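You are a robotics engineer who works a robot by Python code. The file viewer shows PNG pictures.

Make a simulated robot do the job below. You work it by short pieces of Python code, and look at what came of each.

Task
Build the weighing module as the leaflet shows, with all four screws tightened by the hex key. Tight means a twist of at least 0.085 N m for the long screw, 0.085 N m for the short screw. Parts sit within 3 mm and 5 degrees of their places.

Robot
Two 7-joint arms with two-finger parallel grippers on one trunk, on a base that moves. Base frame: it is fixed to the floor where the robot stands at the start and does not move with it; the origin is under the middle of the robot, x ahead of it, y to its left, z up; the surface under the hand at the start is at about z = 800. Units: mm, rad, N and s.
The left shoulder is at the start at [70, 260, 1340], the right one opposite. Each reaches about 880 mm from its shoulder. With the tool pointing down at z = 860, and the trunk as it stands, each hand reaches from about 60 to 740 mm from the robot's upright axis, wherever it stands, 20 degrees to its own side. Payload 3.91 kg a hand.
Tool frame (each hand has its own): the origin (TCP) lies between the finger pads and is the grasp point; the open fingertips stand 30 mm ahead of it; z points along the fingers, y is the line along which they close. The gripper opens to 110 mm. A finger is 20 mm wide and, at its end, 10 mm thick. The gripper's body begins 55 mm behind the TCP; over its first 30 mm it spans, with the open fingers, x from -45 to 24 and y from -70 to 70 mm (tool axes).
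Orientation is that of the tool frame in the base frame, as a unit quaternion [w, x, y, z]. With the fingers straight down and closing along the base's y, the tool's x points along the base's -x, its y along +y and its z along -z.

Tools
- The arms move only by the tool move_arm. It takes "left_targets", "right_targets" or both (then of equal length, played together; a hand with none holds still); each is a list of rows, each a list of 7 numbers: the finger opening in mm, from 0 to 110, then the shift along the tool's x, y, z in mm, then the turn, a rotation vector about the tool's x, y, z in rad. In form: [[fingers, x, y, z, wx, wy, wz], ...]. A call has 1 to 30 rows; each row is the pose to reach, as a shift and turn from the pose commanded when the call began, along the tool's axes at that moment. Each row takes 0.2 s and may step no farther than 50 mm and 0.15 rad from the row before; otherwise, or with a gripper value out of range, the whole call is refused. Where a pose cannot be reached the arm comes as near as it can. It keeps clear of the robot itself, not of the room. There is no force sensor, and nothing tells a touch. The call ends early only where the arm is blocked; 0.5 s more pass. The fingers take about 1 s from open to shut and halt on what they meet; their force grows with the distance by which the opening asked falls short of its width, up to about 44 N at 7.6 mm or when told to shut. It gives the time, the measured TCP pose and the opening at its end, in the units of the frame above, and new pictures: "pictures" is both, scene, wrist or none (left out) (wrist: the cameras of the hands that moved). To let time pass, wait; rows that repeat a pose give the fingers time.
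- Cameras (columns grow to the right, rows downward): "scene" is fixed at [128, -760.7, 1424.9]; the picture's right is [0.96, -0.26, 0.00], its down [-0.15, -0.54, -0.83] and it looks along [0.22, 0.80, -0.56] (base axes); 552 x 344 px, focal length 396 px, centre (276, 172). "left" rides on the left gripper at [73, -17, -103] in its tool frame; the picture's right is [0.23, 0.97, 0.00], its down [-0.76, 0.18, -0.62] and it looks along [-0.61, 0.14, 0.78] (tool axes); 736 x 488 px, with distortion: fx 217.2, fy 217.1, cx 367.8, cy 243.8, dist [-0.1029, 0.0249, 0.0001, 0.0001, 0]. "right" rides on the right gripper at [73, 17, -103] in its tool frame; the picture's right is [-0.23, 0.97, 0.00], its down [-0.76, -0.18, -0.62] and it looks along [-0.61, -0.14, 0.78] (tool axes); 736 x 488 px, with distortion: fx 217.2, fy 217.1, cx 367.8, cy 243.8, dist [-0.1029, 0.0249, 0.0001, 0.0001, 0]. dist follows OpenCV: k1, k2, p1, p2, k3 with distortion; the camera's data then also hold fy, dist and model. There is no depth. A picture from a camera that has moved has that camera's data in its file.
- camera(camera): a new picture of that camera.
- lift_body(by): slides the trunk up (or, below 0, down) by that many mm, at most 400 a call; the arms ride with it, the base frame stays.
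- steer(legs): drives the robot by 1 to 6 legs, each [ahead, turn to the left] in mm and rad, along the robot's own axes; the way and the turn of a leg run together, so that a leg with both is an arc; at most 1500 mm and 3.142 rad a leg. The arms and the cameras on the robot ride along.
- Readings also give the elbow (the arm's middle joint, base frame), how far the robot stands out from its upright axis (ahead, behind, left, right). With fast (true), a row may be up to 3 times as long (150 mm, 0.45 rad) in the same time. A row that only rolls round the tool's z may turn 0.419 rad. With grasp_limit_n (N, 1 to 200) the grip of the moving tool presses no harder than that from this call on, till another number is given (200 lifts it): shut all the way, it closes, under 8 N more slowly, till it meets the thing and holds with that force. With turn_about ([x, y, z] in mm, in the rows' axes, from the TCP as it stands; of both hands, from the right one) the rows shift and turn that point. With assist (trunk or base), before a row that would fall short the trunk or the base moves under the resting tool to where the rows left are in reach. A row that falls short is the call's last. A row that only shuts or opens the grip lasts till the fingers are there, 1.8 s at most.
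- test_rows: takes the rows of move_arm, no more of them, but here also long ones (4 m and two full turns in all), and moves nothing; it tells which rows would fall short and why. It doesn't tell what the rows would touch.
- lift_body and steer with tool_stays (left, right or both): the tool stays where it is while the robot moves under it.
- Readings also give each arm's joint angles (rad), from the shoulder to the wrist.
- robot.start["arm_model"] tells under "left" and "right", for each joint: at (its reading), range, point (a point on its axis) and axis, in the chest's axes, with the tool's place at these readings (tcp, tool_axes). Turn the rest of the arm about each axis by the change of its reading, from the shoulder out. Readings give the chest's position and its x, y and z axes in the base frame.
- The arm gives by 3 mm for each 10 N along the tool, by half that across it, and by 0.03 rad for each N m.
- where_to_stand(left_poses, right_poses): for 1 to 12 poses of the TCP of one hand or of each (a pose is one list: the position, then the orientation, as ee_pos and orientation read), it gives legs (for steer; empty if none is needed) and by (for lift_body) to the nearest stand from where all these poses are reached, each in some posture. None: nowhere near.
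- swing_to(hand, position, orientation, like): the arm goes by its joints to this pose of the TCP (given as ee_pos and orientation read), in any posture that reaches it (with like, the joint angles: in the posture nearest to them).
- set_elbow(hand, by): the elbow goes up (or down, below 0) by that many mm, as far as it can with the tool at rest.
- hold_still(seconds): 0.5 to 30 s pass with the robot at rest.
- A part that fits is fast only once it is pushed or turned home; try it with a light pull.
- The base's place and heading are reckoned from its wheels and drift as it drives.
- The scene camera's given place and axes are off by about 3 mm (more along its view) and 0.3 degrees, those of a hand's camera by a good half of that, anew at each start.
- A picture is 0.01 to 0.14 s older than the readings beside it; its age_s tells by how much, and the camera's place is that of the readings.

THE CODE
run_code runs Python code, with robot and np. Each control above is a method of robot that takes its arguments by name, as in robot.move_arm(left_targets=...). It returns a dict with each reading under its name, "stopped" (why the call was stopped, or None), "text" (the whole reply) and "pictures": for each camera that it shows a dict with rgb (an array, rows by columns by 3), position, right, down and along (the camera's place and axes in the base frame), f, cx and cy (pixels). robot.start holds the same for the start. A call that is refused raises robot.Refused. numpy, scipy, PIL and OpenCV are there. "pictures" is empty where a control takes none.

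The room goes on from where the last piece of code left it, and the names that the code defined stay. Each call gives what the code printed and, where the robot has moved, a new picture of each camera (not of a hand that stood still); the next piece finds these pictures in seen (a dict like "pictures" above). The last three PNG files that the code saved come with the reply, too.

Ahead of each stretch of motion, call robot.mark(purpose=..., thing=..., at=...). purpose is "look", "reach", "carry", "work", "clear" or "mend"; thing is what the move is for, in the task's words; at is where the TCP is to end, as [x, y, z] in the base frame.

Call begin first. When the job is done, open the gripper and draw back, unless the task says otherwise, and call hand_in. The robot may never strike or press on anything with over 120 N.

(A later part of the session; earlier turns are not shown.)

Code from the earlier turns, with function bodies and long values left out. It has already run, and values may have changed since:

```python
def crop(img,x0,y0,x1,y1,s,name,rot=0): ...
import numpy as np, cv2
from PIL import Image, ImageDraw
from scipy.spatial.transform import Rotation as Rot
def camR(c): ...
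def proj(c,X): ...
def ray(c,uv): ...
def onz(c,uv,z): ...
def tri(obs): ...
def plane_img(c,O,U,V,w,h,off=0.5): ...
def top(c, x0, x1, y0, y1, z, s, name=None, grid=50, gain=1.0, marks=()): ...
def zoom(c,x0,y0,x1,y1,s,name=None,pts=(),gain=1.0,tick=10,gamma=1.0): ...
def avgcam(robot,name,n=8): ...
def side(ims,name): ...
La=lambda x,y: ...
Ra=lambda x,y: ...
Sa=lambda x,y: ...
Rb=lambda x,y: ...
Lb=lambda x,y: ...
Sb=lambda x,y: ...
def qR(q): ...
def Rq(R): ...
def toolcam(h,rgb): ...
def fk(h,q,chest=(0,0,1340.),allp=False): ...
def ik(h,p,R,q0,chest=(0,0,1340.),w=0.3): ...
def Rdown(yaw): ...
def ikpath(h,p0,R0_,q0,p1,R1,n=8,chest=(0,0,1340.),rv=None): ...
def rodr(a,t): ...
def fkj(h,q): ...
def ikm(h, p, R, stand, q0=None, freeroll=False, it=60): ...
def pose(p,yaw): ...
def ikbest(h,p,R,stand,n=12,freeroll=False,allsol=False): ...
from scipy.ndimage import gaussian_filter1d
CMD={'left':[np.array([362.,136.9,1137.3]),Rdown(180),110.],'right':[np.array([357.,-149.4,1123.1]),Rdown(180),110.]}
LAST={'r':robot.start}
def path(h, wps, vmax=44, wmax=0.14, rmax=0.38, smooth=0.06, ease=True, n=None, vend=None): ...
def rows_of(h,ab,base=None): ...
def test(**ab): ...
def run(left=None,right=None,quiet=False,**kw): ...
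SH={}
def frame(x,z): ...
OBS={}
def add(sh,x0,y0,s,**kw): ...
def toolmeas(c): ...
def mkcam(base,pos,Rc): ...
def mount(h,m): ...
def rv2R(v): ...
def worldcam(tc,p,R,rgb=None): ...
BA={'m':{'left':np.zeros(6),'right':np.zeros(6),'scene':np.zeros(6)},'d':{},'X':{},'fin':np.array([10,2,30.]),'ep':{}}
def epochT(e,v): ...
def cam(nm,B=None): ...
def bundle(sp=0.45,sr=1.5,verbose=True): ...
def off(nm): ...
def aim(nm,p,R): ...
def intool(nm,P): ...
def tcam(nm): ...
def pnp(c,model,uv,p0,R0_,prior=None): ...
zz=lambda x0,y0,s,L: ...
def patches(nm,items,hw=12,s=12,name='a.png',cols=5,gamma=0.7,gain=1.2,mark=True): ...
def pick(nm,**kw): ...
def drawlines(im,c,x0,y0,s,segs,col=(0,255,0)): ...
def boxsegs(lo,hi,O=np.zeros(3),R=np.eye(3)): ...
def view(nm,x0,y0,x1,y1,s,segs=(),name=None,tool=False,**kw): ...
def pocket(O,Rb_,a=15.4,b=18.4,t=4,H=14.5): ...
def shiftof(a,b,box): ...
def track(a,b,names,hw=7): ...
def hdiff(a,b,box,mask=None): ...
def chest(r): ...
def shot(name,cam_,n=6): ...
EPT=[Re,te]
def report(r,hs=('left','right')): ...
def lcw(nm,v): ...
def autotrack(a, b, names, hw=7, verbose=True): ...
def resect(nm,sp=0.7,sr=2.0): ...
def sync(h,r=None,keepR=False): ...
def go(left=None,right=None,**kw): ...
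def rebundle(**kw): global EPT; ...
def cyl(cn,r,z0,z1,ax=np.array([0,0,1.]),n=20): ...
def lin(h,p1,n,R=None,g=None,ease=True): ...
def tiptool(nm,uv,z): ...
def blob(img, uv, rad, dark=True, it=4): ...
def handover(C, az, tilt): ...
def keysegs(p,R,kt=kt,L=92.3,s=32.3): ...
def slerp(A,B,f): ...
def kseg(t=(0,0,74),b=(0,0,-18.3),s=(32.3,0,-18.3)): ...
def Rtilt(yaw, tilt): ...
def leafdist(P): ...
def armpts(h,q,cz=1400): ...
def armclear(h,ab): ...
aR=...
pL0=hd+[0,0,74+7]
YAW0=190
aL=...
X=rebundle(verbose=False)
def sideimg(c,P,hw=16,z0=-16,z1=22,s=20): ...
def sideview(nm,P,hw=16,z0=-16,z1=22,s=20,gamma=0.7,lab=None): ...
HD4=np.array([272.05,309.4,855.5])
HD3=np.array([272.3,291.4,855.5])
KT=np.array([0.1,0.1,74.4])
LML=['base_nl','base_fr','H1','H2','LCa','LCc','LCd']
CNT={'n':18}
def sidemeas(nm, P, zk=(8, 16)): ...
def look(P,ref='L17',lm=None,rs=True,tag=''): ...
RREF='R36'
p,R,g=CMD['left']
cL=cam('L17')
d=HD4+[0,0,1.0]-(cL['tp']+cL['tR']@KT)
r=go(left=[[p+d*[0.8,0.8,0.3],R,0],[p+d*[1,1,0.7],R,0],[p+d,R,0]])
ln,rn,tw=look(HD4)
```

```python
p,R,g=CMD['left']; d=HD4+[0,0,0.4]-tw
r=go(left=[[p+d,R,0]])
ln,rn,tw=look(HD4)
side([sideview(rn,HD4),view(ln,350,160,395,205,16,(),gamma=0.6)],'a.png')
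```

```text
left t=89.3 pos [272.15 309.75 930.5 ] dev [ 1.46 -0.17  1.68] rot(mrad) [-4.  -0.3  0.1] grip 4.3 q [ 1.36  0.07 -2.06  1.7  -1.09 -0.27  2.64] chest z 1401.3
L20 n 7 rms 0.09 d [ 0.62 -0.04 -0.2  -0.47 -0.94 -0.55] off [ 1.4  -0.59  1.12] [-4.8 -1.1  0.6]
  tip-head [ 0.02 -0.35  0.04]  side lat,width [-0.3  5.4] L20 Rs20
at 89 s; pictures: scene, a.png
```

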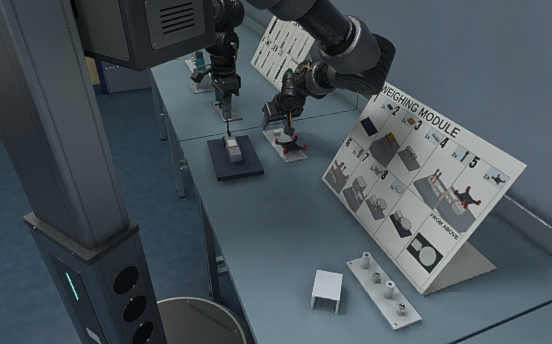

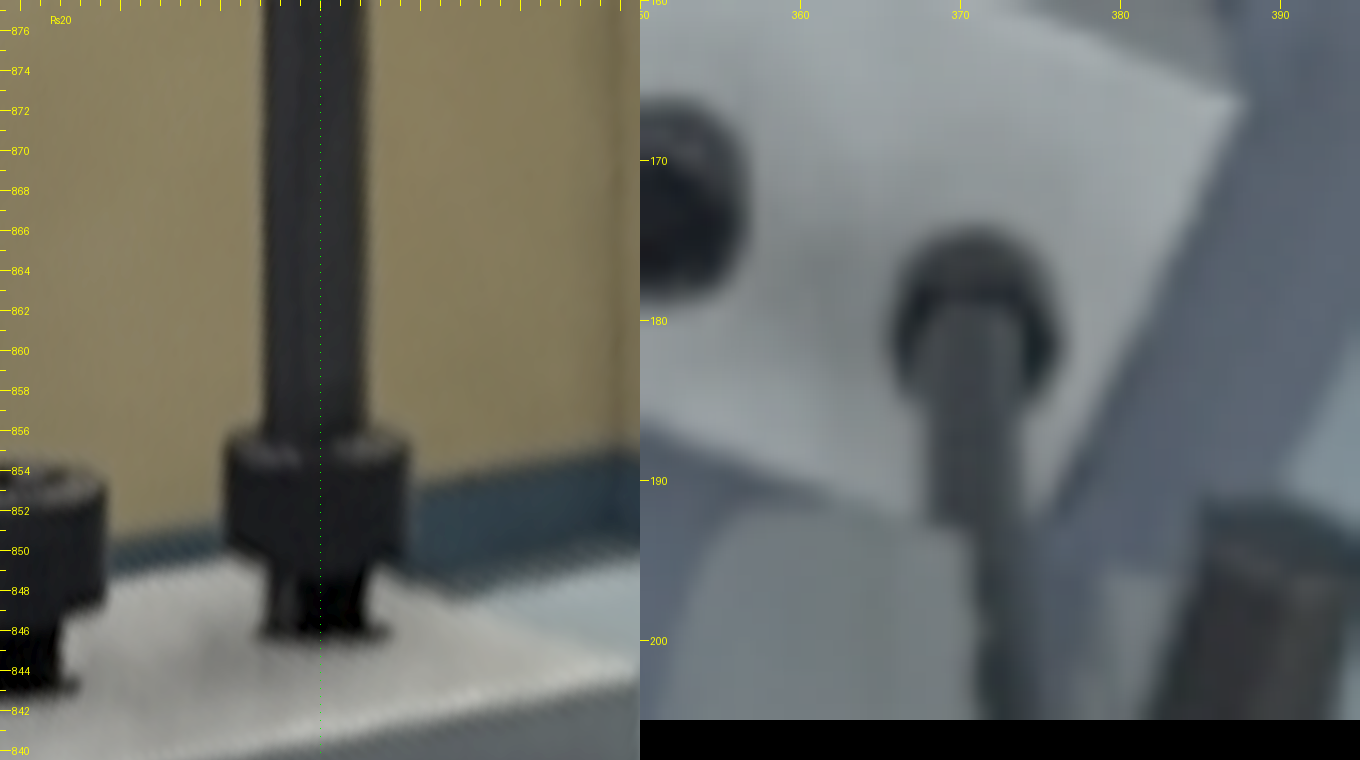

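```python
def roll(p,R,deg,step=22,g=0,ease=True):
    n=int(np.ceil(abs(deg)/step)); 
    f=np.arange(1,n+1)/n
    return [[np.array(p,float),R@rv2R(np.array([0,0,np.radians(deg)*x])),g] for x in f]
def fingerz(nm,P):
    s=10; im,e,d=sideimg(cam(nm),P,hw=9,z0=28,z1=58,s=s); G=im.astype(float); 
    br=(G[...,0]-G[...,2])  # background is tan, fingers grey-blue
    prof=np.r_[br[:,5:45].T,br[:,135:175].T].mean(0); hi=np.median(prof[-40:]); lo=np.median(prof[:40])
    i=len(prof)-1
    while i>0 and prof[i]>(hi+lo)/2: i-=1
    return P[2]+58-i/s
print(fingerz('Rs19',HD4),fingerz('Rs20',HD4),fingerz('R36',HD4))
p,R,g=CMD['left']; p=p+[0,0.2,-2.0]
r=go(left=[[p,R,0]]+roll(p,R,70,step=14))
LMA=['base_nl','base_fr','base_fl','base_nr','H1','H2','LCa','LCb','LCc','LCd']
ln,rn,tw=look(HD4,lm=LMA); print(fingerz(rn,HD4))
side([sideview('Rs20',HD4,z1=56,s=13),sideview(rn,HD4,z1=56,s=13),view(ln,350,160,395,205,12,(),gamma=0.6)],'a.png')
```

```text
902.2 900.1 907.5
left t=91.0 pos [270.65 309.65 927.8 ] dev [-0.04 -0.47  0.98] rot(mrad) [-2.  -3.5 -3.7] grip 4.3 q [ 1.44  0.02 -2.21  1.72 -0.95 -0.22  1.48] chest z 1398.8
L21 n 6 rms 0.49 d [ 1.48 -1.18 -0.98  0.21 -0.72  3.2 ] off [ 0.91 -1.25 -0.55] [-1.7 -4.7  1. ]
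  tip-head [-0.06 -0.52 -3.63]  side lat,width [-0.6  5.4] L21 Rs21 
897.6
at 91 s; pictures: scene, left, a.png
```

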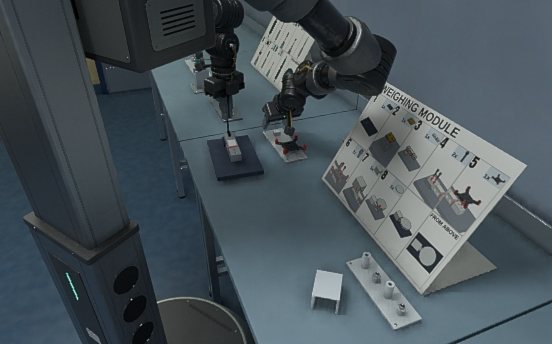

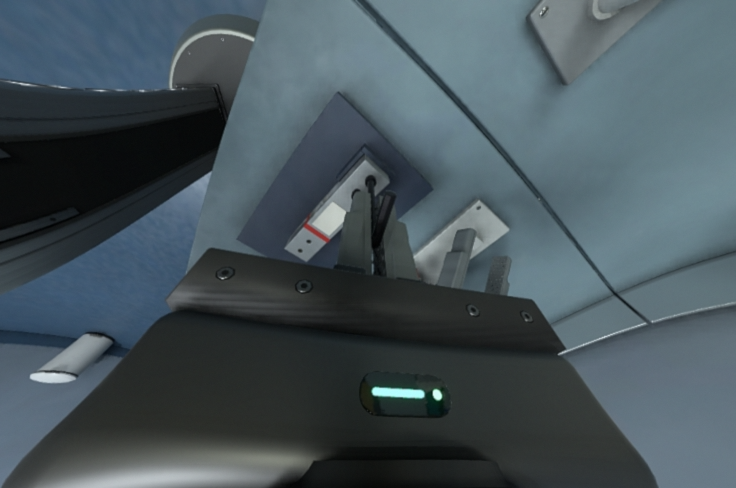

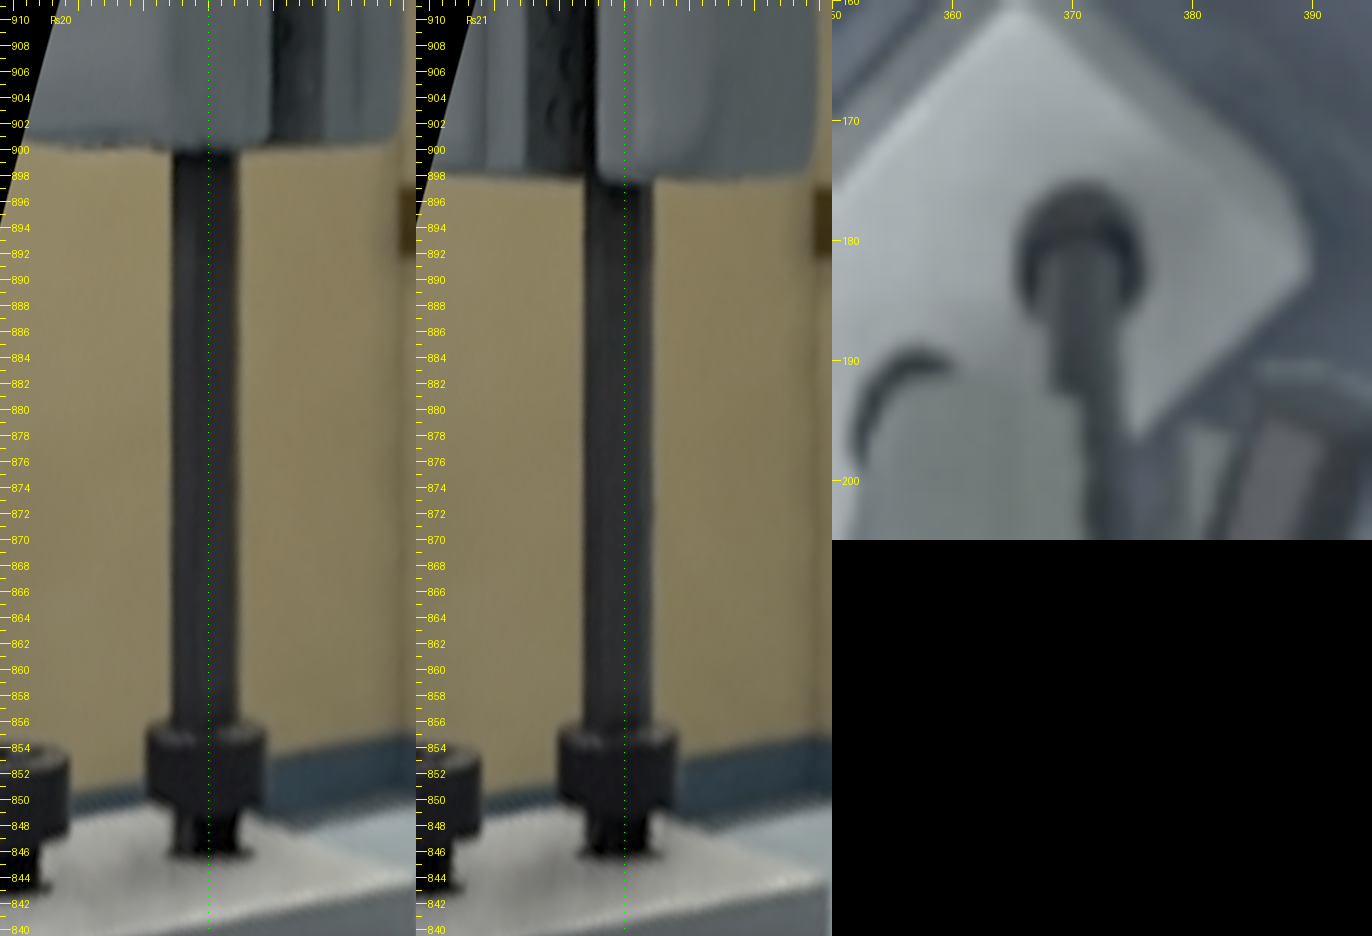

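```python
def headmeas(nm,P):
    s=20; im,e,d=sideimg(cam(nm),P,hw=9,z0=-12,z1=6,s=s); G=im.astype(float).mean(2)
    # lateral centre from a band 3 mm under P, then top edge on both shoulders
    zs=P[2]+6-np.arange(G.shape[0])/s; out=[]
    def edge(prof,i0,step,thr):
        i=i0
        while 0<i<len(prof)-1 and prof[i]<thr: i+=step
        return i
    row=G[(zs<P[2]-2)&(zs>P[2]-3.5)].mean(0); lo=np.median(row[140:220]); l=edge(row,180,-1,(lo+np.median(row[50:70]))/2); r_=edge(row,180,1,(lo+np.median(row[290:310]))/2); c=(l+r_)//2
    for sg in (-1,1):
        a,b=sorted((c+sg*68,c+sg*84)); prof=G[:,a:b].mean(1); hi=np.median(prof[:50]); i=0
        while i<len(prof)-1 and prof[i]>hi-0.3*(hi-lo): i+=1
        out.append(zs[i])
    return round(c/s-9,2),np.round(out,2)
for nm in ('R36','Rs20','Rs21'): print(headmeas(nm,HD4),headmeas(nm,HD3))
p,R,g=CMD['left']; p=p+[0,0.2,-1.2]
r=go(left=[[p,R,0]]+roll(p,R,245,step=21))
ln,rn,tw=look(HD4,lm=LMA); print(fingerz(rn,HD4),headmeas(rn,HD4),headmeas(rn,HD3))
side([sideview('Rs21',HD4,z1=56,s=13),sideview(rn,HD4,z1=56,s=13),view(ln,350,160,405,215,10,(),gamma=0.6)],'a.png')
```

```text
(-0.2, array([856. , 855.6])) (-0.1, array([856. , 856.1]))
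(-0.4, array([856.05, 856.  ])) (-0.3, array([855.85, 856.05]))
(-0.75, array([855.8 , 855.25])) (-0.55, array([855.9 , 855.85]))
left t=94.1 pos [271.55 308.25 927.7 ] dev [ 0.85 -2.07  2.08] rot(mrad) [-5.5  6.2 -5.9] grip 4.3 q [ 1.48 -0.02 -2.29  1.71 -0.87 -0.18 -2.78] chest z 1399.8
L22 n 5 rms 0.19 d [ 0.87 -0.06 -0.43 -0.73 -1.13  2.24] off [ 1.31 -0.7   0.97] [-6.6  4.4 -2.3]
  tip-head [-0.51 -0.29 -3.3 ]  side lat,width [0.35 5.5 ] L22 Rs22 
896.4 (0.15, array([855.25, 854.85])) (0.25, array([855.9, 856. ]))
at 94 s; pictures: scene, left, a.png
```

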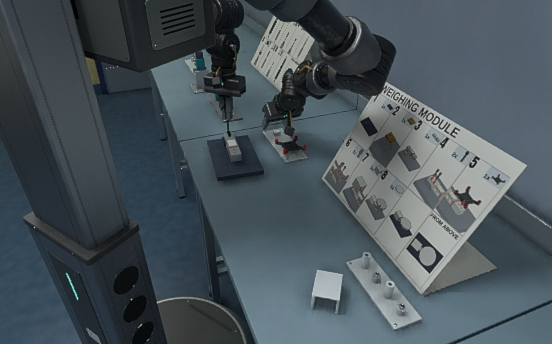

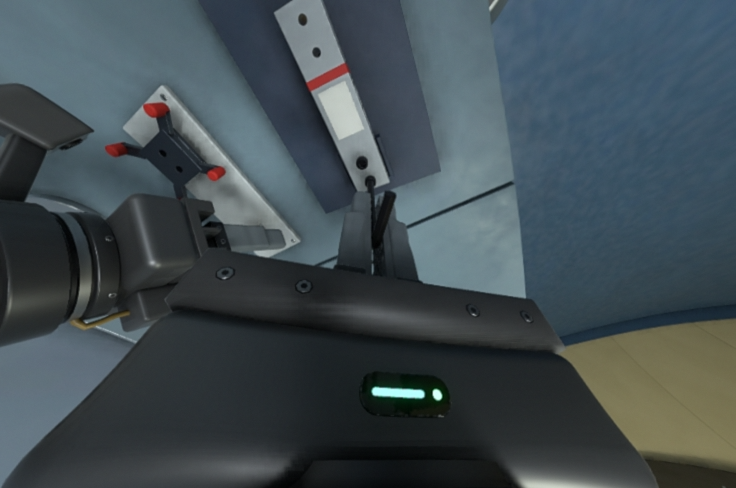

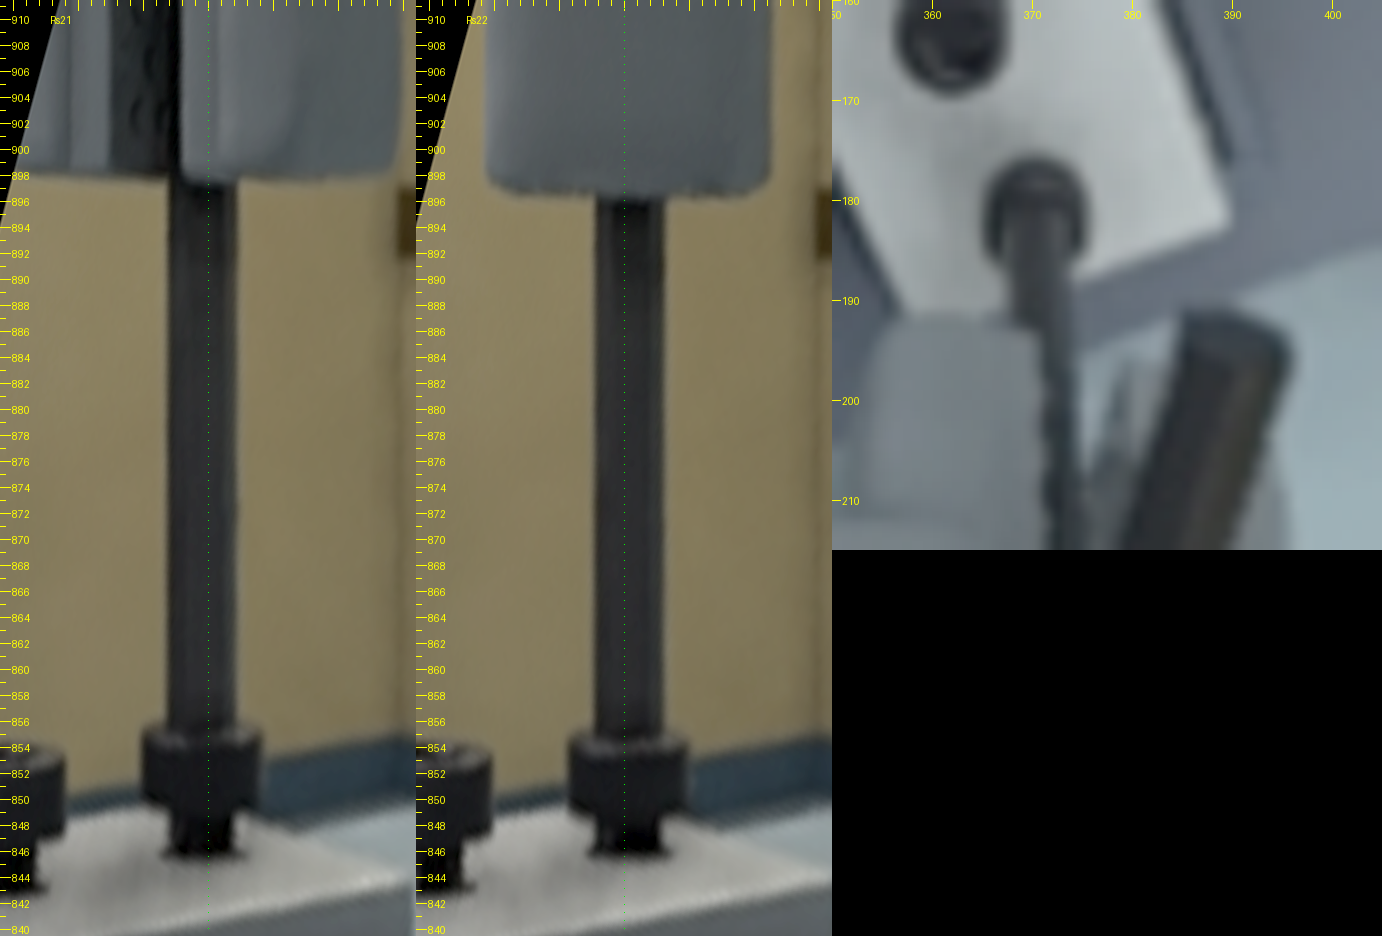

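```python
def rewind(deg,up=6.0,down=2.6,dxy=(0,0)):
    p,R,g=CMD['left']; pu=p+[0,0,up]
    rows=[[p+[0,0,up*0.55],R,0],[pu,R,0]]+roll(pu,R,-deg,step=23.5); R1=rows[-1][1]
    pd=pu+[dxy[0],dxy[1],-down]
    return rows+[[pd,R1,0]]
HD4[2]=855.5-0.85
r=go(left=rewind(304,up=6.5,down=2.6))
ln,rn,tw=look(HD4,ref='L20'); print(fingerz(rn,HD4)-44.6-HD4[2],headmeas(rn,HD4),headmeas(rn,HD3))
side([sideview(rn,HD4),view(ln,350,160,395,205,16,(),gamma=0.6)],'a.png')
```

```text
left t=97.7 pos [270.75 310.25 931.8 ] dev [ 0.06 -0.07  2.28] rot(mrad) [ 0.   2.  -0.2] grip 4.3 q [ 1.26  0.11 -1.89  1.68 -1.25 -0.35  2.39] chest z 1400.1
L23 n 7 rms 0.14 d [ 1.45 -0.24  0.02 -0.34 -2.03 -0.76] off [ 1.42 -0.63  2.09] [-0.2 -0.3 -0. ]
  tip-head [-0.01  0.39  2.56]  side lat,width [0.1 5.4] L23 Rs23 
2.6000000000000227 (-0.3, array([855.1, 854.6])) (-0.15, array([855.9, 856. ]))
at 98 s; pictures: scene, left, a.png
```

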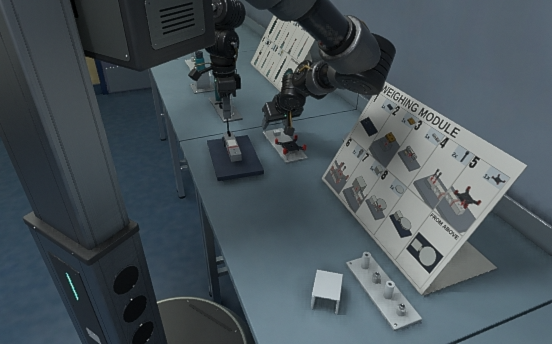

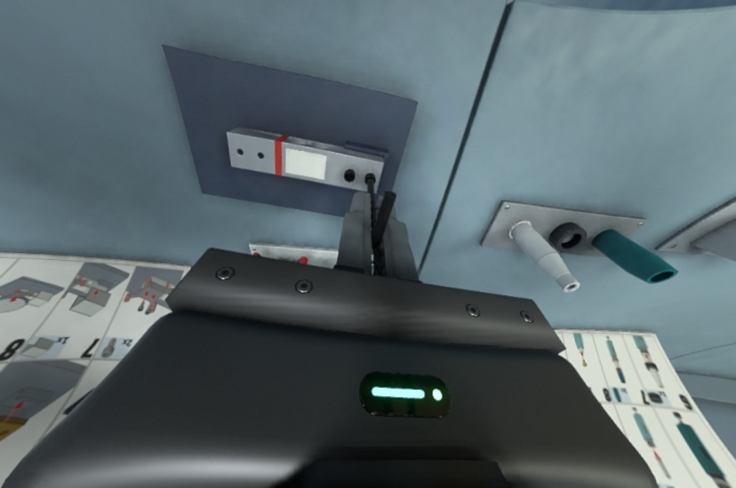

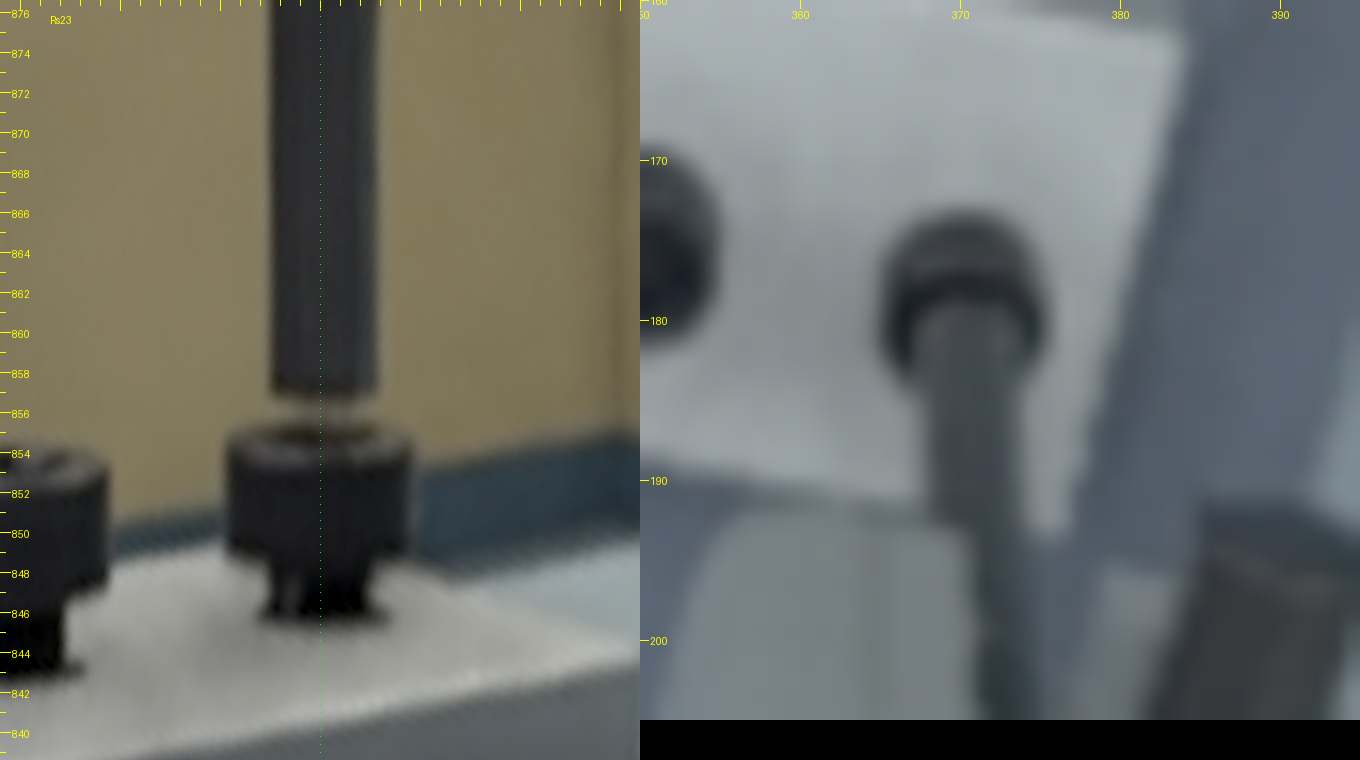

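```python
def depth(rn,P): return P[2]+44.6-fingerz(rn,P)
def rlook(P):
    n=CNT['n']=CNT['n']+1; rn='Rs%d'%n; shot(rn,'right',4); SH[rn]['tm']=SH[RREF]['tm']; BA['d'][rn]=BA['d'].get(RREF,np.zeros(6)); return rn
p,R,g=CMD['left']; d=HD4+[0,0,-3.0]-tw
r=go(left=[[p+d*[1,1,0.5],R,0],[p+d,R,0]])
rn=rlook(HD4); dp_=depth(rn,HD4); print('depth',dp_)
if dp_>1.8:
    p,R,g=CMD['left']; p=p+[0,0,-0.6]
    r=go(left=[[p,R,0]]+roll(p,R,304,step=22))
    HD4[2]-=0.83
    ln,rn,tw=look(HD4,ref=None); print(depth(rn,HD4),headmeas(rn,HD4),headmeas(rn,HD3))
side([sideview(rn,HD4,z1=56,s=13)],'a.png')
```

```text
left t=98.4 pos [271.25 308.45 927.  ] dev [ 0.54 -1.48  3.04] rot(mrad) [ 0.   2.  -2.2] grip 4.3 q [ 1.25  0.11 -1.89  1.66 -1.24 -0.35  2.38] chest z 1400.1
depth 2.8999999999999773
left t=101.9 pos [271.45 309.95 925.6 ] dev [0.75 0.01 2.24] rot(mrad) [-4.4 -4.5 -3.2] grip 4.3 q [ 1.5  -0.04 -2.32  1.73 -0.83 -0.18 -2.75] chest z 1398.6
  side lat,width [-0.25  5.5 ] L25 Rs25 
2.8999999999999773 (-0.3, array([854.37, 854.32])) (-0.2, array([855.9, 856.1]))
at 102 s; pictures: scene, left, a.png
```

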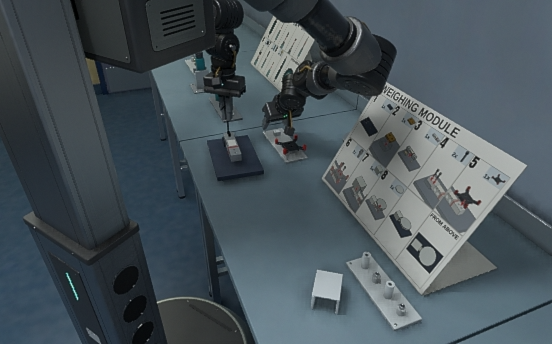

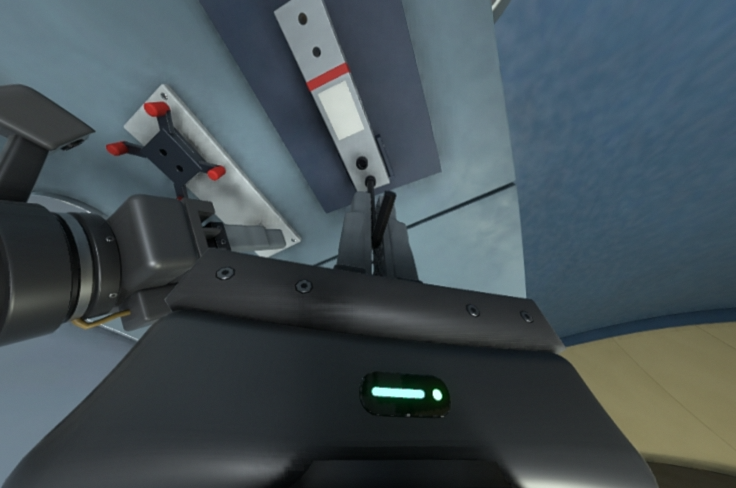

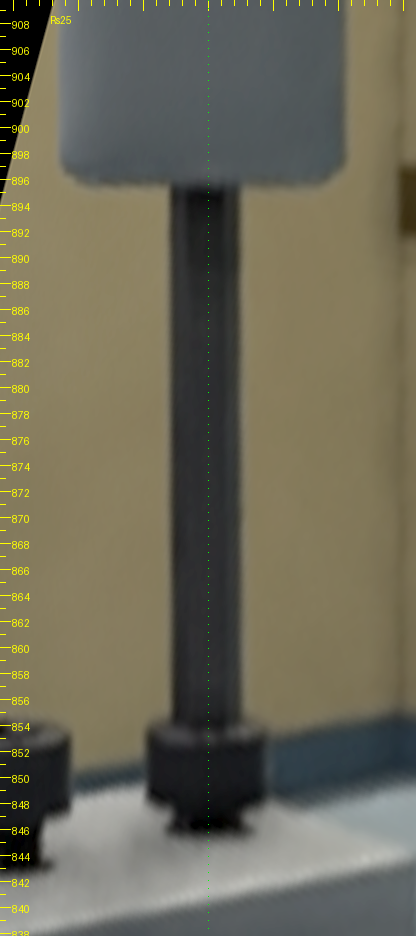

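```python
def engage(P,ref,lm=None,tol=0.65):
    # from just above the socket: centre by the left camera, enter, check the depth from the side
    for it in range(4):
        ln,rn,tw=look(P,ref=ref,lm=lm); h=-depth(rn,P); e=P-tw; print('   height',round(h,2))
        p,R,g=CMD['left']
        if np.linalg.norm(e[:2])<=tol or (h>2.0 and np.linalg.norm(e[:2])<0.9): break
        go(left=[[p+[e[0]*0.9,e[1]*0.9,-max(h-0.8,0)],R,0]],quiet=True)
    else: return False
    d=np.array([e[0]*0.8,e[1]*0.8,-h-3.0])
    go(left=[[p+d*[1,1,0.5],R,0],[p+d,R,0]],quiet=True)
    rn=rlook(P); dp_=depth(rn,P); print('   depth',round(dp_,2)); return dp_>1.8
def turn(P,deg,step=22):
    p,R,g=CMD['left']; p=p+[0,0,-0.6*deg/304]
    r=go(left=([[p,R,0]] if deg>100 else [])+roll(p,R,deg,step=step))
    P[2]-=0.83*deg/304
    ln,rn,tw=look(P,ref=None); print('   depth',round(depth(rn,P),2),'heads',headmeas(rn,HD4),headmeas(rn,HD3),'short arm shift',shiftof('L20',ln,(381,186,400,204))[0])
    return ln,rn
r=go(left=rewind(304,up=6.0,down=2.8))
if engage(HD4,'L23'): ln,rn=turn(HD4,304)
side([sideview('R36',HD4),sideview(rn,HD4)],'a.png')
```

```text
left t=105.5 pos [271.75 309.65 928.7 ] dev [ 1.05 -0.29  2.14] rot(mrad) [-2.   0.   1.8] grip 4.3 q [ 1.27  0.11 -1.92  1.68 -1.22 -0.33  2.4 ] chest z 1398.8
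L26 n 7 rms 0.09 d [ 0.27  0.29 -0.27  0.71 -0.25 -1.05] off [1.09 0.02 1.73] [-1.   0.3  0.5]
  tip-head [-0.38  0.58  0.07]  side lat,width [0.2 5.4] L26 Rs26 
   height 0.2
L27 n 7 rms 0.10 d [-0.08  0.4  -0.17  0.41 -0.39 -0.85] off [1.15 0.29 0.34] [-4.7  0.5 -1.7]
  tip-head [ 0.01  0.05 -1.31]  side lat,width [-0.2  5.4] L27 Rs27 
   height -1.0
   depth 2.3
left t=110.8 pos [271.35 308.25 925.1 ] dev [ 0.31 -1.12  1.14] rot(mrad) [ 1.8 -3.6 -0.5] grip 4.3 q [ 1.46 -0.02 -2.27  1.72 -0.89 -0.21 -2.77] chest z 1401.7
  side lat,width [-0.5  5.4] L29 Rs29 
   depth 2.3 heads (-0.5, array([853.79, 853.69])) (-0.4, array([855.9, 856.2])) short arm shift [-0.03  0.34]
at 111 s; pictures: scene, a.png
```

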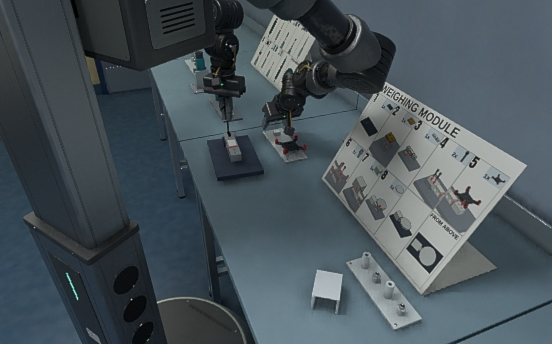

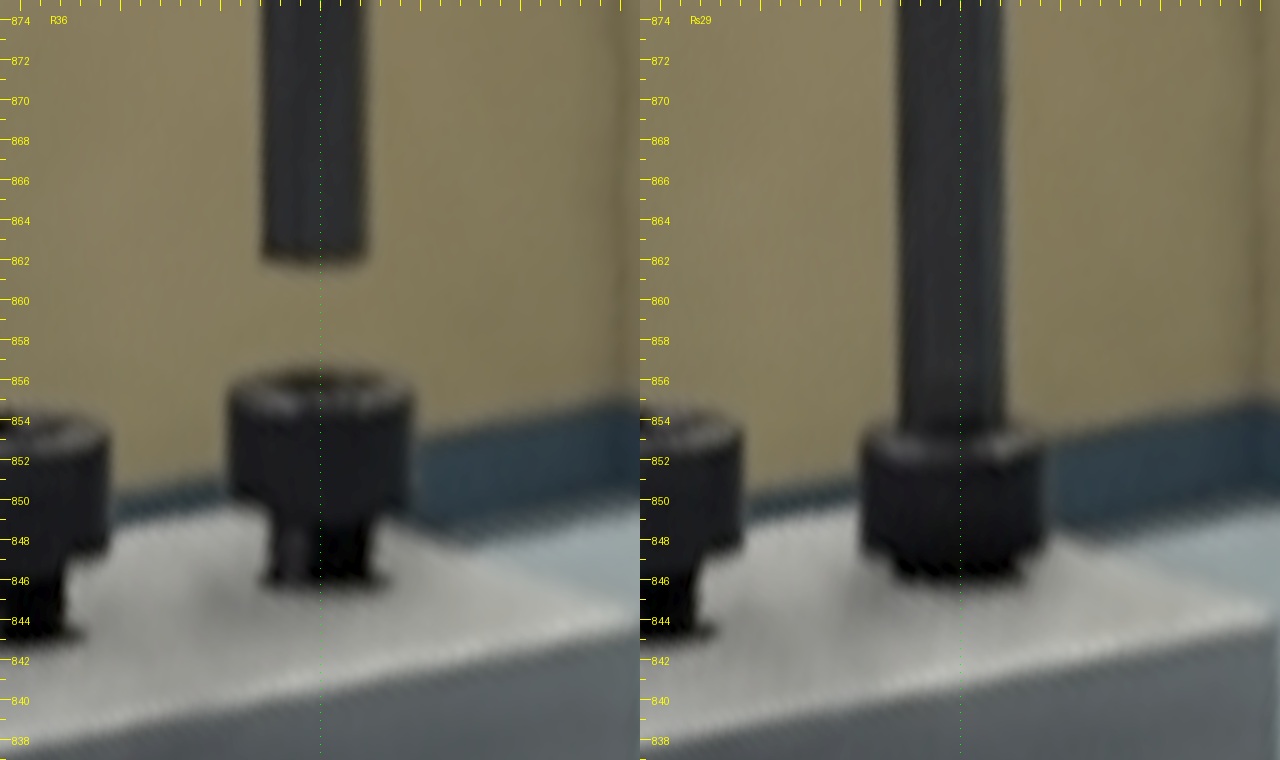

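```python
r=go(left=rewind(304,up=5.5,down=1.8))
if engage(HD4,'L23'): ln,rn=turn(HD4,304)
side([sideview('R36',HD4),sideview(rn,HD4)],'a.png')
```

```text
left t=115.0 pos [270.15 310.06 930.5 ] dev [-0.88  0.69  2.84] rot(mrad) [-6.  -1.9 -4.2] grip 4.3 q [ 1.25  0.12 -1.88  1.68 -1.25 -0.35  2.38] chest z 1400.5
L30 n 7 rms 0.09 d [ 0.83  0.17 -0.18  0.68 -0.8  -1.68] off [-0.28  0.58  1.92] [-5.6 -2.6 -4.5]
  tip-head [-1.2   0.24  2.2 ]  side lat,width [-1.   5.4] L30 Rs30 
   height 2.4
L31 n 7 rms 0.08 d [ 0.41  0.74  0.07  0.71 -0.65 -0.74] off [0.28 0.31 0.68] [-4.7 -2.4 -4.6]
  tip-head [ 0.42 -0.18 -0.65]  side lat,width [-0.25  5.5 ] L31 Rs31 
   height -0.3
   depth 2.6
left t=119.8 pos [271.65 309.85 923.9 ] dev [-0.12  0.55  1.14] rot(mrad) [-3.6 -1.8 -0.5] grip 4.3 q [ 1.48 -0.03 -2.3   1.72 -0.85 -0.18 -2.76] chest z 1399.4
  side lat,width [-0.1  5.4] L33 Rs33 
   depth 2.7 heads (-0.3, array([852.96, 851.91])) (-0.2, array([855.95, 856.2 ])) short arm shift [-0.06  0.54]
at 120 s; pictures: scene, a.png
```

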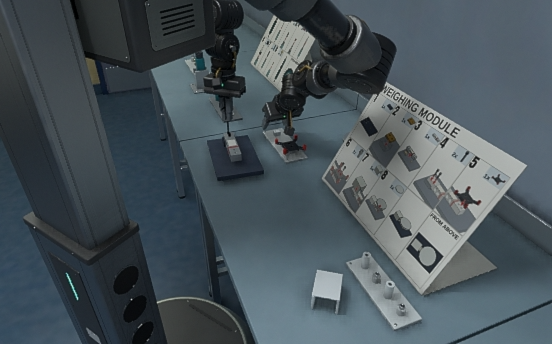

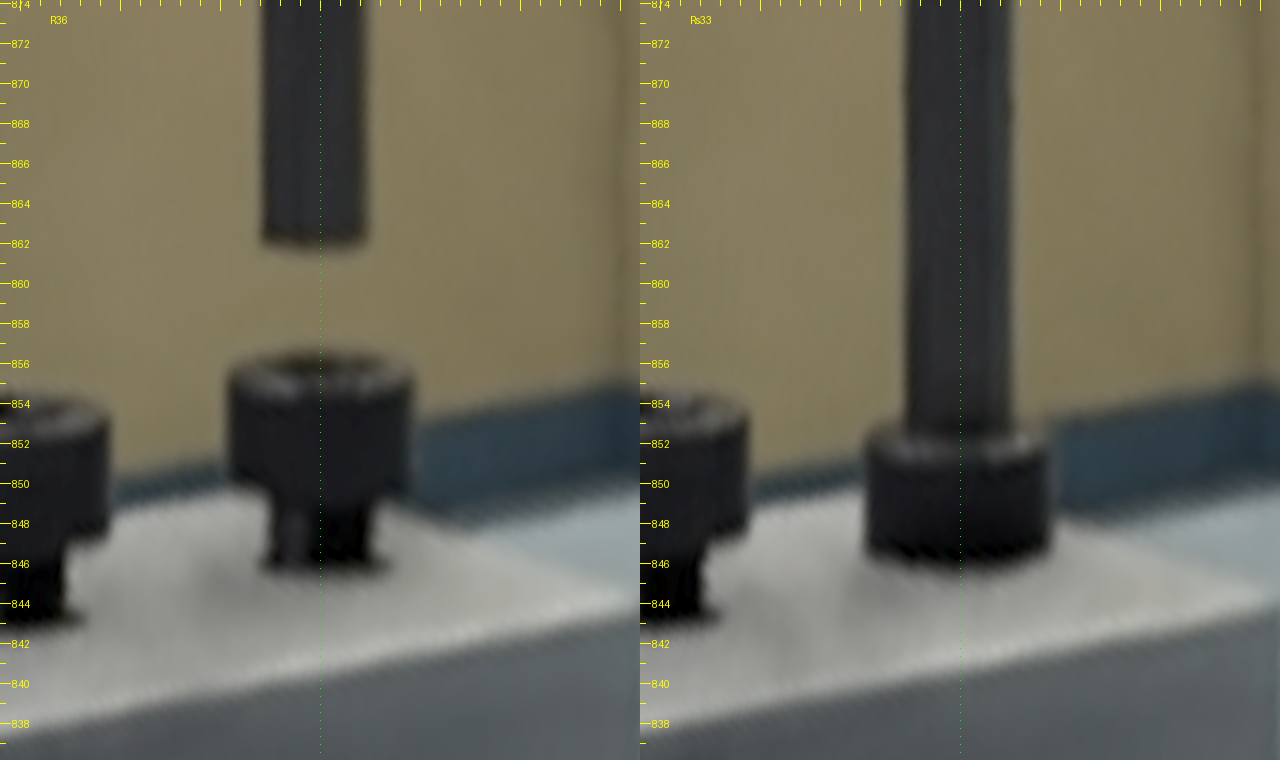

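```python
def armedge(ln):
    G=cv2.cvtColor(SH[ln]['rgb'],cv2.COLOR_RGB2GRAY).astype(np.float32); out=[]
    for side_,u0 in ((-1,381.8),(1,392.6)):
        vs=np.arange(200,213); us=np.arange(-4,4.01,0.1)
        U=(u0-0.29*(vs[:,None]-206)+us[None,:]).astype(np.float32); V=np.repeat(vs[:,None],len(us),1).astype(np.float32)
        prof=cv2.remap(G,U-0.5,V-0.5,cv2.INTER_CUBIC).mean(0); g=gaussian_filter1d(prof,5,order=1)*side_
        out.append(us[np.argmax(g)])
    return np.round(out,2)
def baseshift(rn,ref):
    a=shiftof(ref,rn,(474,145,496,168))[0]; b=shiftof(ref,rn,(382,168,404,186))[0]; c=shiftof(ref,rn,(570,160,596,182))[0]
    return 'base corner',(a-b).round(2),'cell corner',(c-b).round(2)
for nm in ('L20','L22','L25','L29','L33'): print(nm,armedge(nm))
print(baseshift('Rs33','R36'),baseshift('Rs29','R36'))
def nudge(P,deg,ref,step=15):
    p,R,g=CMD['left']
    r=go(left=roll(p,R,deg,step=step),quiet=True)
    n=CNT['n']=CNT['n']+1; ln='L%d'%n; shot(ln,'left',4); rn=rlook(P)
    rot=1000*Rot.from_matrix(EPT[0]@qR(r['left_orientation'])@CMD['left'][1].T).as_rotvec()[2]
    print('turn',deg,ln,rn,'grip',r['left_gripper_width'],'lag mrad %.1f'%rot,'j7',r['left_joint angles'][6],'arm',armedge(ln),*baseshift(rn,ref),'depth',round(depth(rn,P),2))
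    return ln,rn
r=go(left=rewind(304,up=5.5,down=1.8))
if engage(HD4,'L23'):
    ref=rlook(HD4); ln,rn=nudge(HD4,80,ref,20)
side([sideview('Rs33',HD4),sideview(rn,HD4)],'a.png')
```

```text
L20 [-0.7  0.7]
L22 [-0.6  0.6]
L25 [-0.7  0.5]
L29 [-0.8  0.5]
L33 [-0.8  0.5]
('base corner', array([-0.27,  0.08], dtype=float32), 'cell corner', array([-0.36,  0.08], dtype=float32)) ('base corner', array([ 0.  , -0.02], dtype=float32), 'cell corner', array([ 0.22, -0.06], dtype=float32))
left t=123.4 pos [271.85 309.75 927.7 ] dev [0.08 0.45 1.24] rot(mrad) [-2.  -4.   3.8] grip 4.3 q [ 1.26  0.11 -1.91  1.67 -1.23 -0.34  2.39] chest z 1399.8
L34 n 7 rms 0.13 d [ 0.85 -0.23 -0.08 -0.35 -1.18 -1.43] off [0.8  0.01 0.95] [-2.8 -3.   3.1]
  tip-head [ 0.65 -0.2   0.85]  side lat,width [-0.2  5.4] L34 Rs34 
   height 1.0
L35 n 7 rms 0.10 d [ 0.44  0.45  0.46  0.19 -0.71 -1.5 ] off [0.91 0.06 0.85] [-3.  -2.7  0. ]
  tip-head [0.15 0.02 0.55]  side lat,width [-0.2  5.4] L35 Rs35 
   height 0.9
   depth 2.7
turn 80 L38 Rs39 grip 4.3 lag mrad -7.8 j7 1.07 arm [-1.   0.3] base corner [ 0.12 -0.04] cell corner [ 0.28 -0.28] depth 2.7
at 126 s; pictures: scene, left, a.png
```

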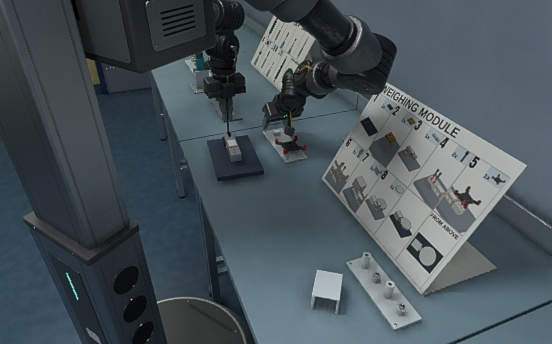

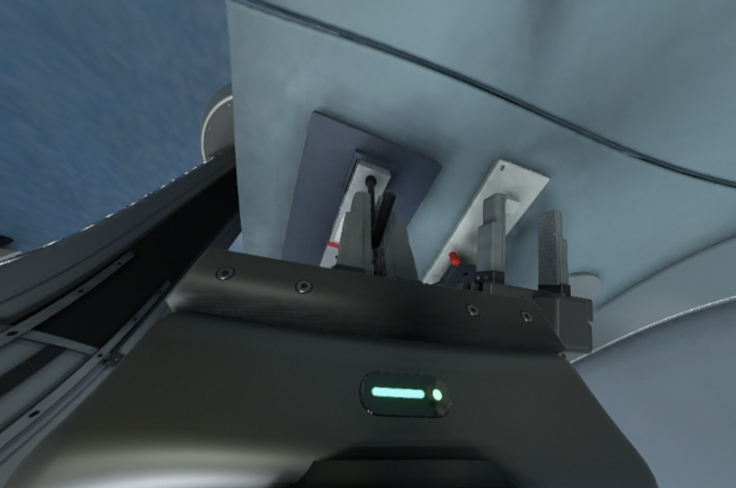

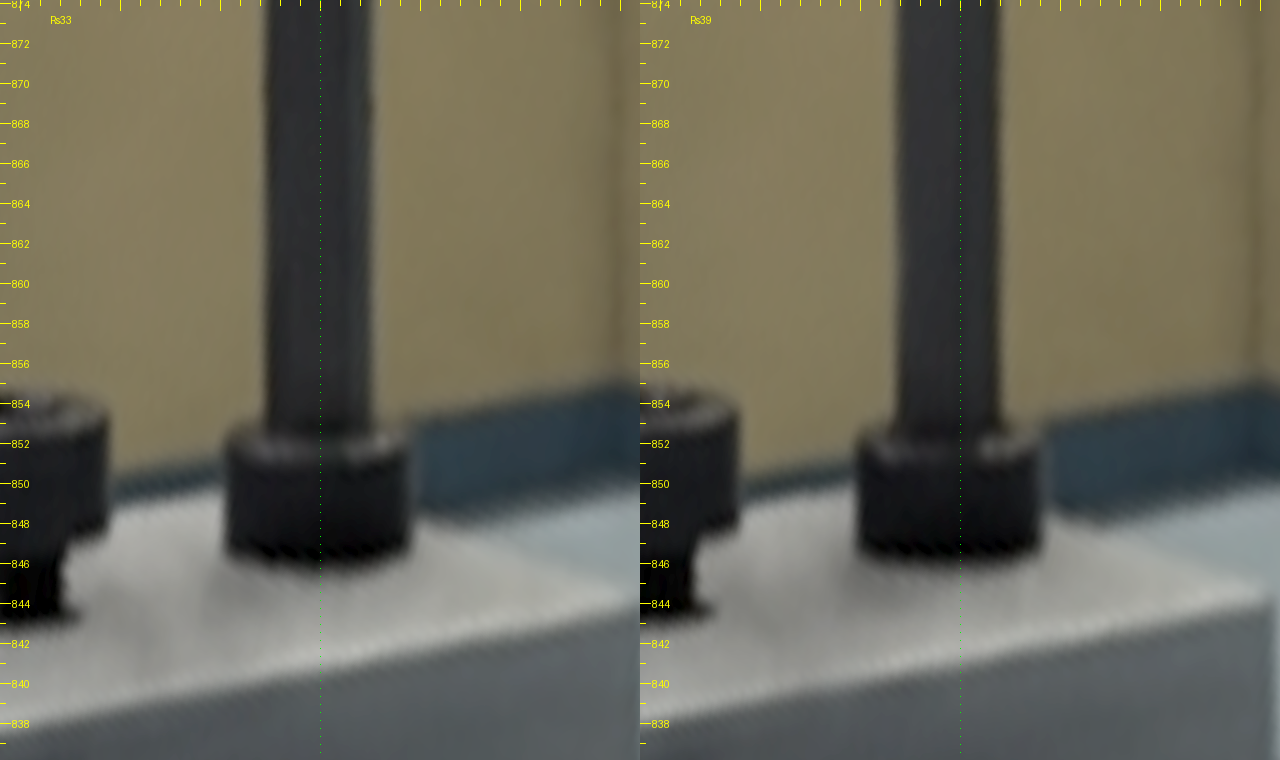

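```python
def snug(P,ref,maxdeg,a0,step=20):
    tot=0
    while tot+step<=maxdeg:
        ln,rn=nudge(P,step,ref,step); tot+=step
        ae=armedge(ln).mean()-a0; bs=baseshift(rn,ref)[1]
        if ae<-0.8 or LAST['r']['left_gripper_width']>4.7 or np.abs(bs).max()>0.6: print('signal',ae,bs,'after',tot); break
    return ln,rn,tot
ln,rn,tot=snug(HD4,ref,220,-0.15)
side([sideview(rn,HD4),view(ln,350,160,405,255,8,(),gamma=0.6),view('L38',350,160,405,255,8,(),gamma=0.6)],'a.png')
```

```text
turn 20 L40 Rs41 grip 4.3 lag mrad -4.2 j7 0.728 arm [-0.9  0.3] base corner [-0.17  0.07] cell corner [-0.28  0.02] depth 3.0
turn 20 L42 Rs43 grip 4.3 lag mrad -2.3 j7 0.4 arm [-0.8  0.3] base corner [-0.14 -0.18] cell corner [-0.26 -0.2 ] depth 2.8
turn 20 L44 Rs45 grip 4.3 lag mrad -3.5 j7 0.056 arm [-0.7  0.7] base corner [-0.12 -0.06] cell corner [-0.17 -0.09] depth 2.8
turn 20 L46 Rs47 grip 4.3 lag mrad 2.3 j7 -0.3 arm [-0.5  0.8] base corner [-0.08 -0.14] cell corner [-0.07 -0.02] depth 2.8
turn 20 L48 Rs49 grip 4.3 lag mrad -2.2 j7 -0.644 arm [-0.3  0.8] base corner [-0.04  0.06] cell corner [0.19 0.02] depth 2.7
turn 20 L50 Rs51 grip 4.3 lag mrad 3.0 j7 -0.986 arm [-0.3  0.6] base corner [-0.26  0.07] cell corner [-0.48  0.  ] depth 3.1
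turn 20 L52 Rs53 grip 4.3 lag mrad -3.0 j7 -1.34 arm [-0.3  0.5] base corner [-0.04  0.07] cell corner [-0.07 -0.04] depth 2.8
turn 20 L54 Rs55 grip 4.3 lag mrad 3.9 j7 -1.686 arm [-1.2 -0.3] base corner [-0.06  0.04] cell corner [-0.09 -0.02] depth 2.9
turn 20 L56 Rs57 grip 4.4 lag mrad 7.8 j7 -2.035 arm [-3.2 -2.6] base corner [ 0.16 -0.03] cell corner [ 0.16 -0.09] depth 3.0
signal -2.7500000000000004 [ 0.16 -0.03] after 180
at 132 s; pictures: scene, left, a.png
```

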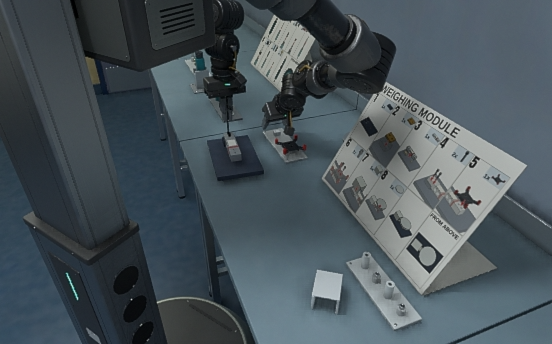

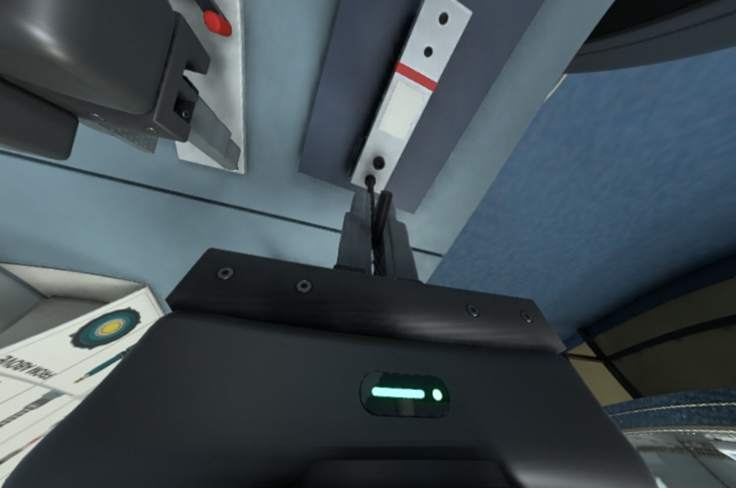

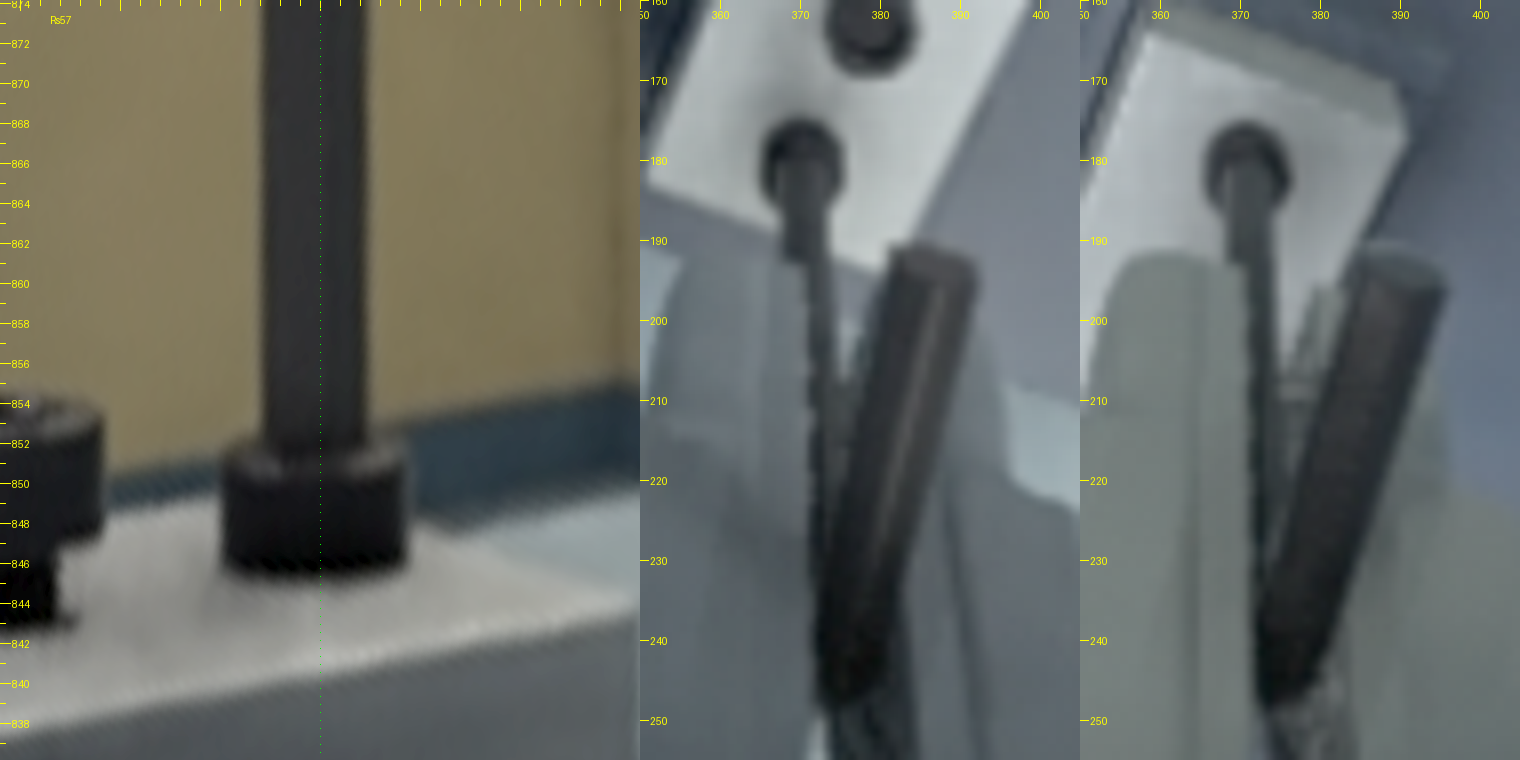

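```python
def armedge(ln,c0=0):
    G=cv2.cvtColor(SH[ln]['rgb'],cv2.COLOR_RGB2GRAY).astype(np.float32)
    vs=np.arange(198,208); us=np.arange(-26,12.01,0.1)
    U=(387.2-0.29*(vs[:,None]-206)+us[None,:]).astype(np.float32); V=np.repeat(vs[:,None],len(us),1).astype(np.float32)
    prof=cv2.remap(G,U-0.5,V-0.5,cv2.INTER_CUBIC).mean(0); g=gaussian_filter1d(prof,5,order=1)
    best=max(((g[i+w]-g[i],i,w) for w in range(104,124) for i in range(len(us)-w)))
    return np.round([us[best[1]]+5.4,us[best[1]+best[2]]-5.4],2)
for nm in ('L20','L33','L50','L52','L54','L56'): print(nm,armedge(nm))
c=tcam('L56'); print('px per deg',proj(c,rv2R(np.array([0,0,np.radians(1)]))@[29,0,-18])-proj(c,[29,0,-18]))
ln,rn=nudge(HD4,10,ref,10)
side([sideview(rn,HD4),view(ln,350,160,405,255,8,(),gamma=0.6),view('L56',350,160,405,255,8,(),gamma=0.6)],'a.png')
```

```text
L20 [-0.7  0.8]
L33 [-0.8  0.6]
L50 [-0.3  0.7]
L52 [-0.4  0.6]
L54 [-1.3 -0.2]
L56 [-4.9 -3.4]
px per deg [1.12 0.25]
turn 10 L58 Rs59 grip 4.7 lag mrad 12.4 j7 -2.196 arm [-5.9 -4.9] base corner [ 0.05 -0.04] cell corner [-0.01 -0.1 ] depth 2.9
at 132 s; pictures: scene, left, a.png
```

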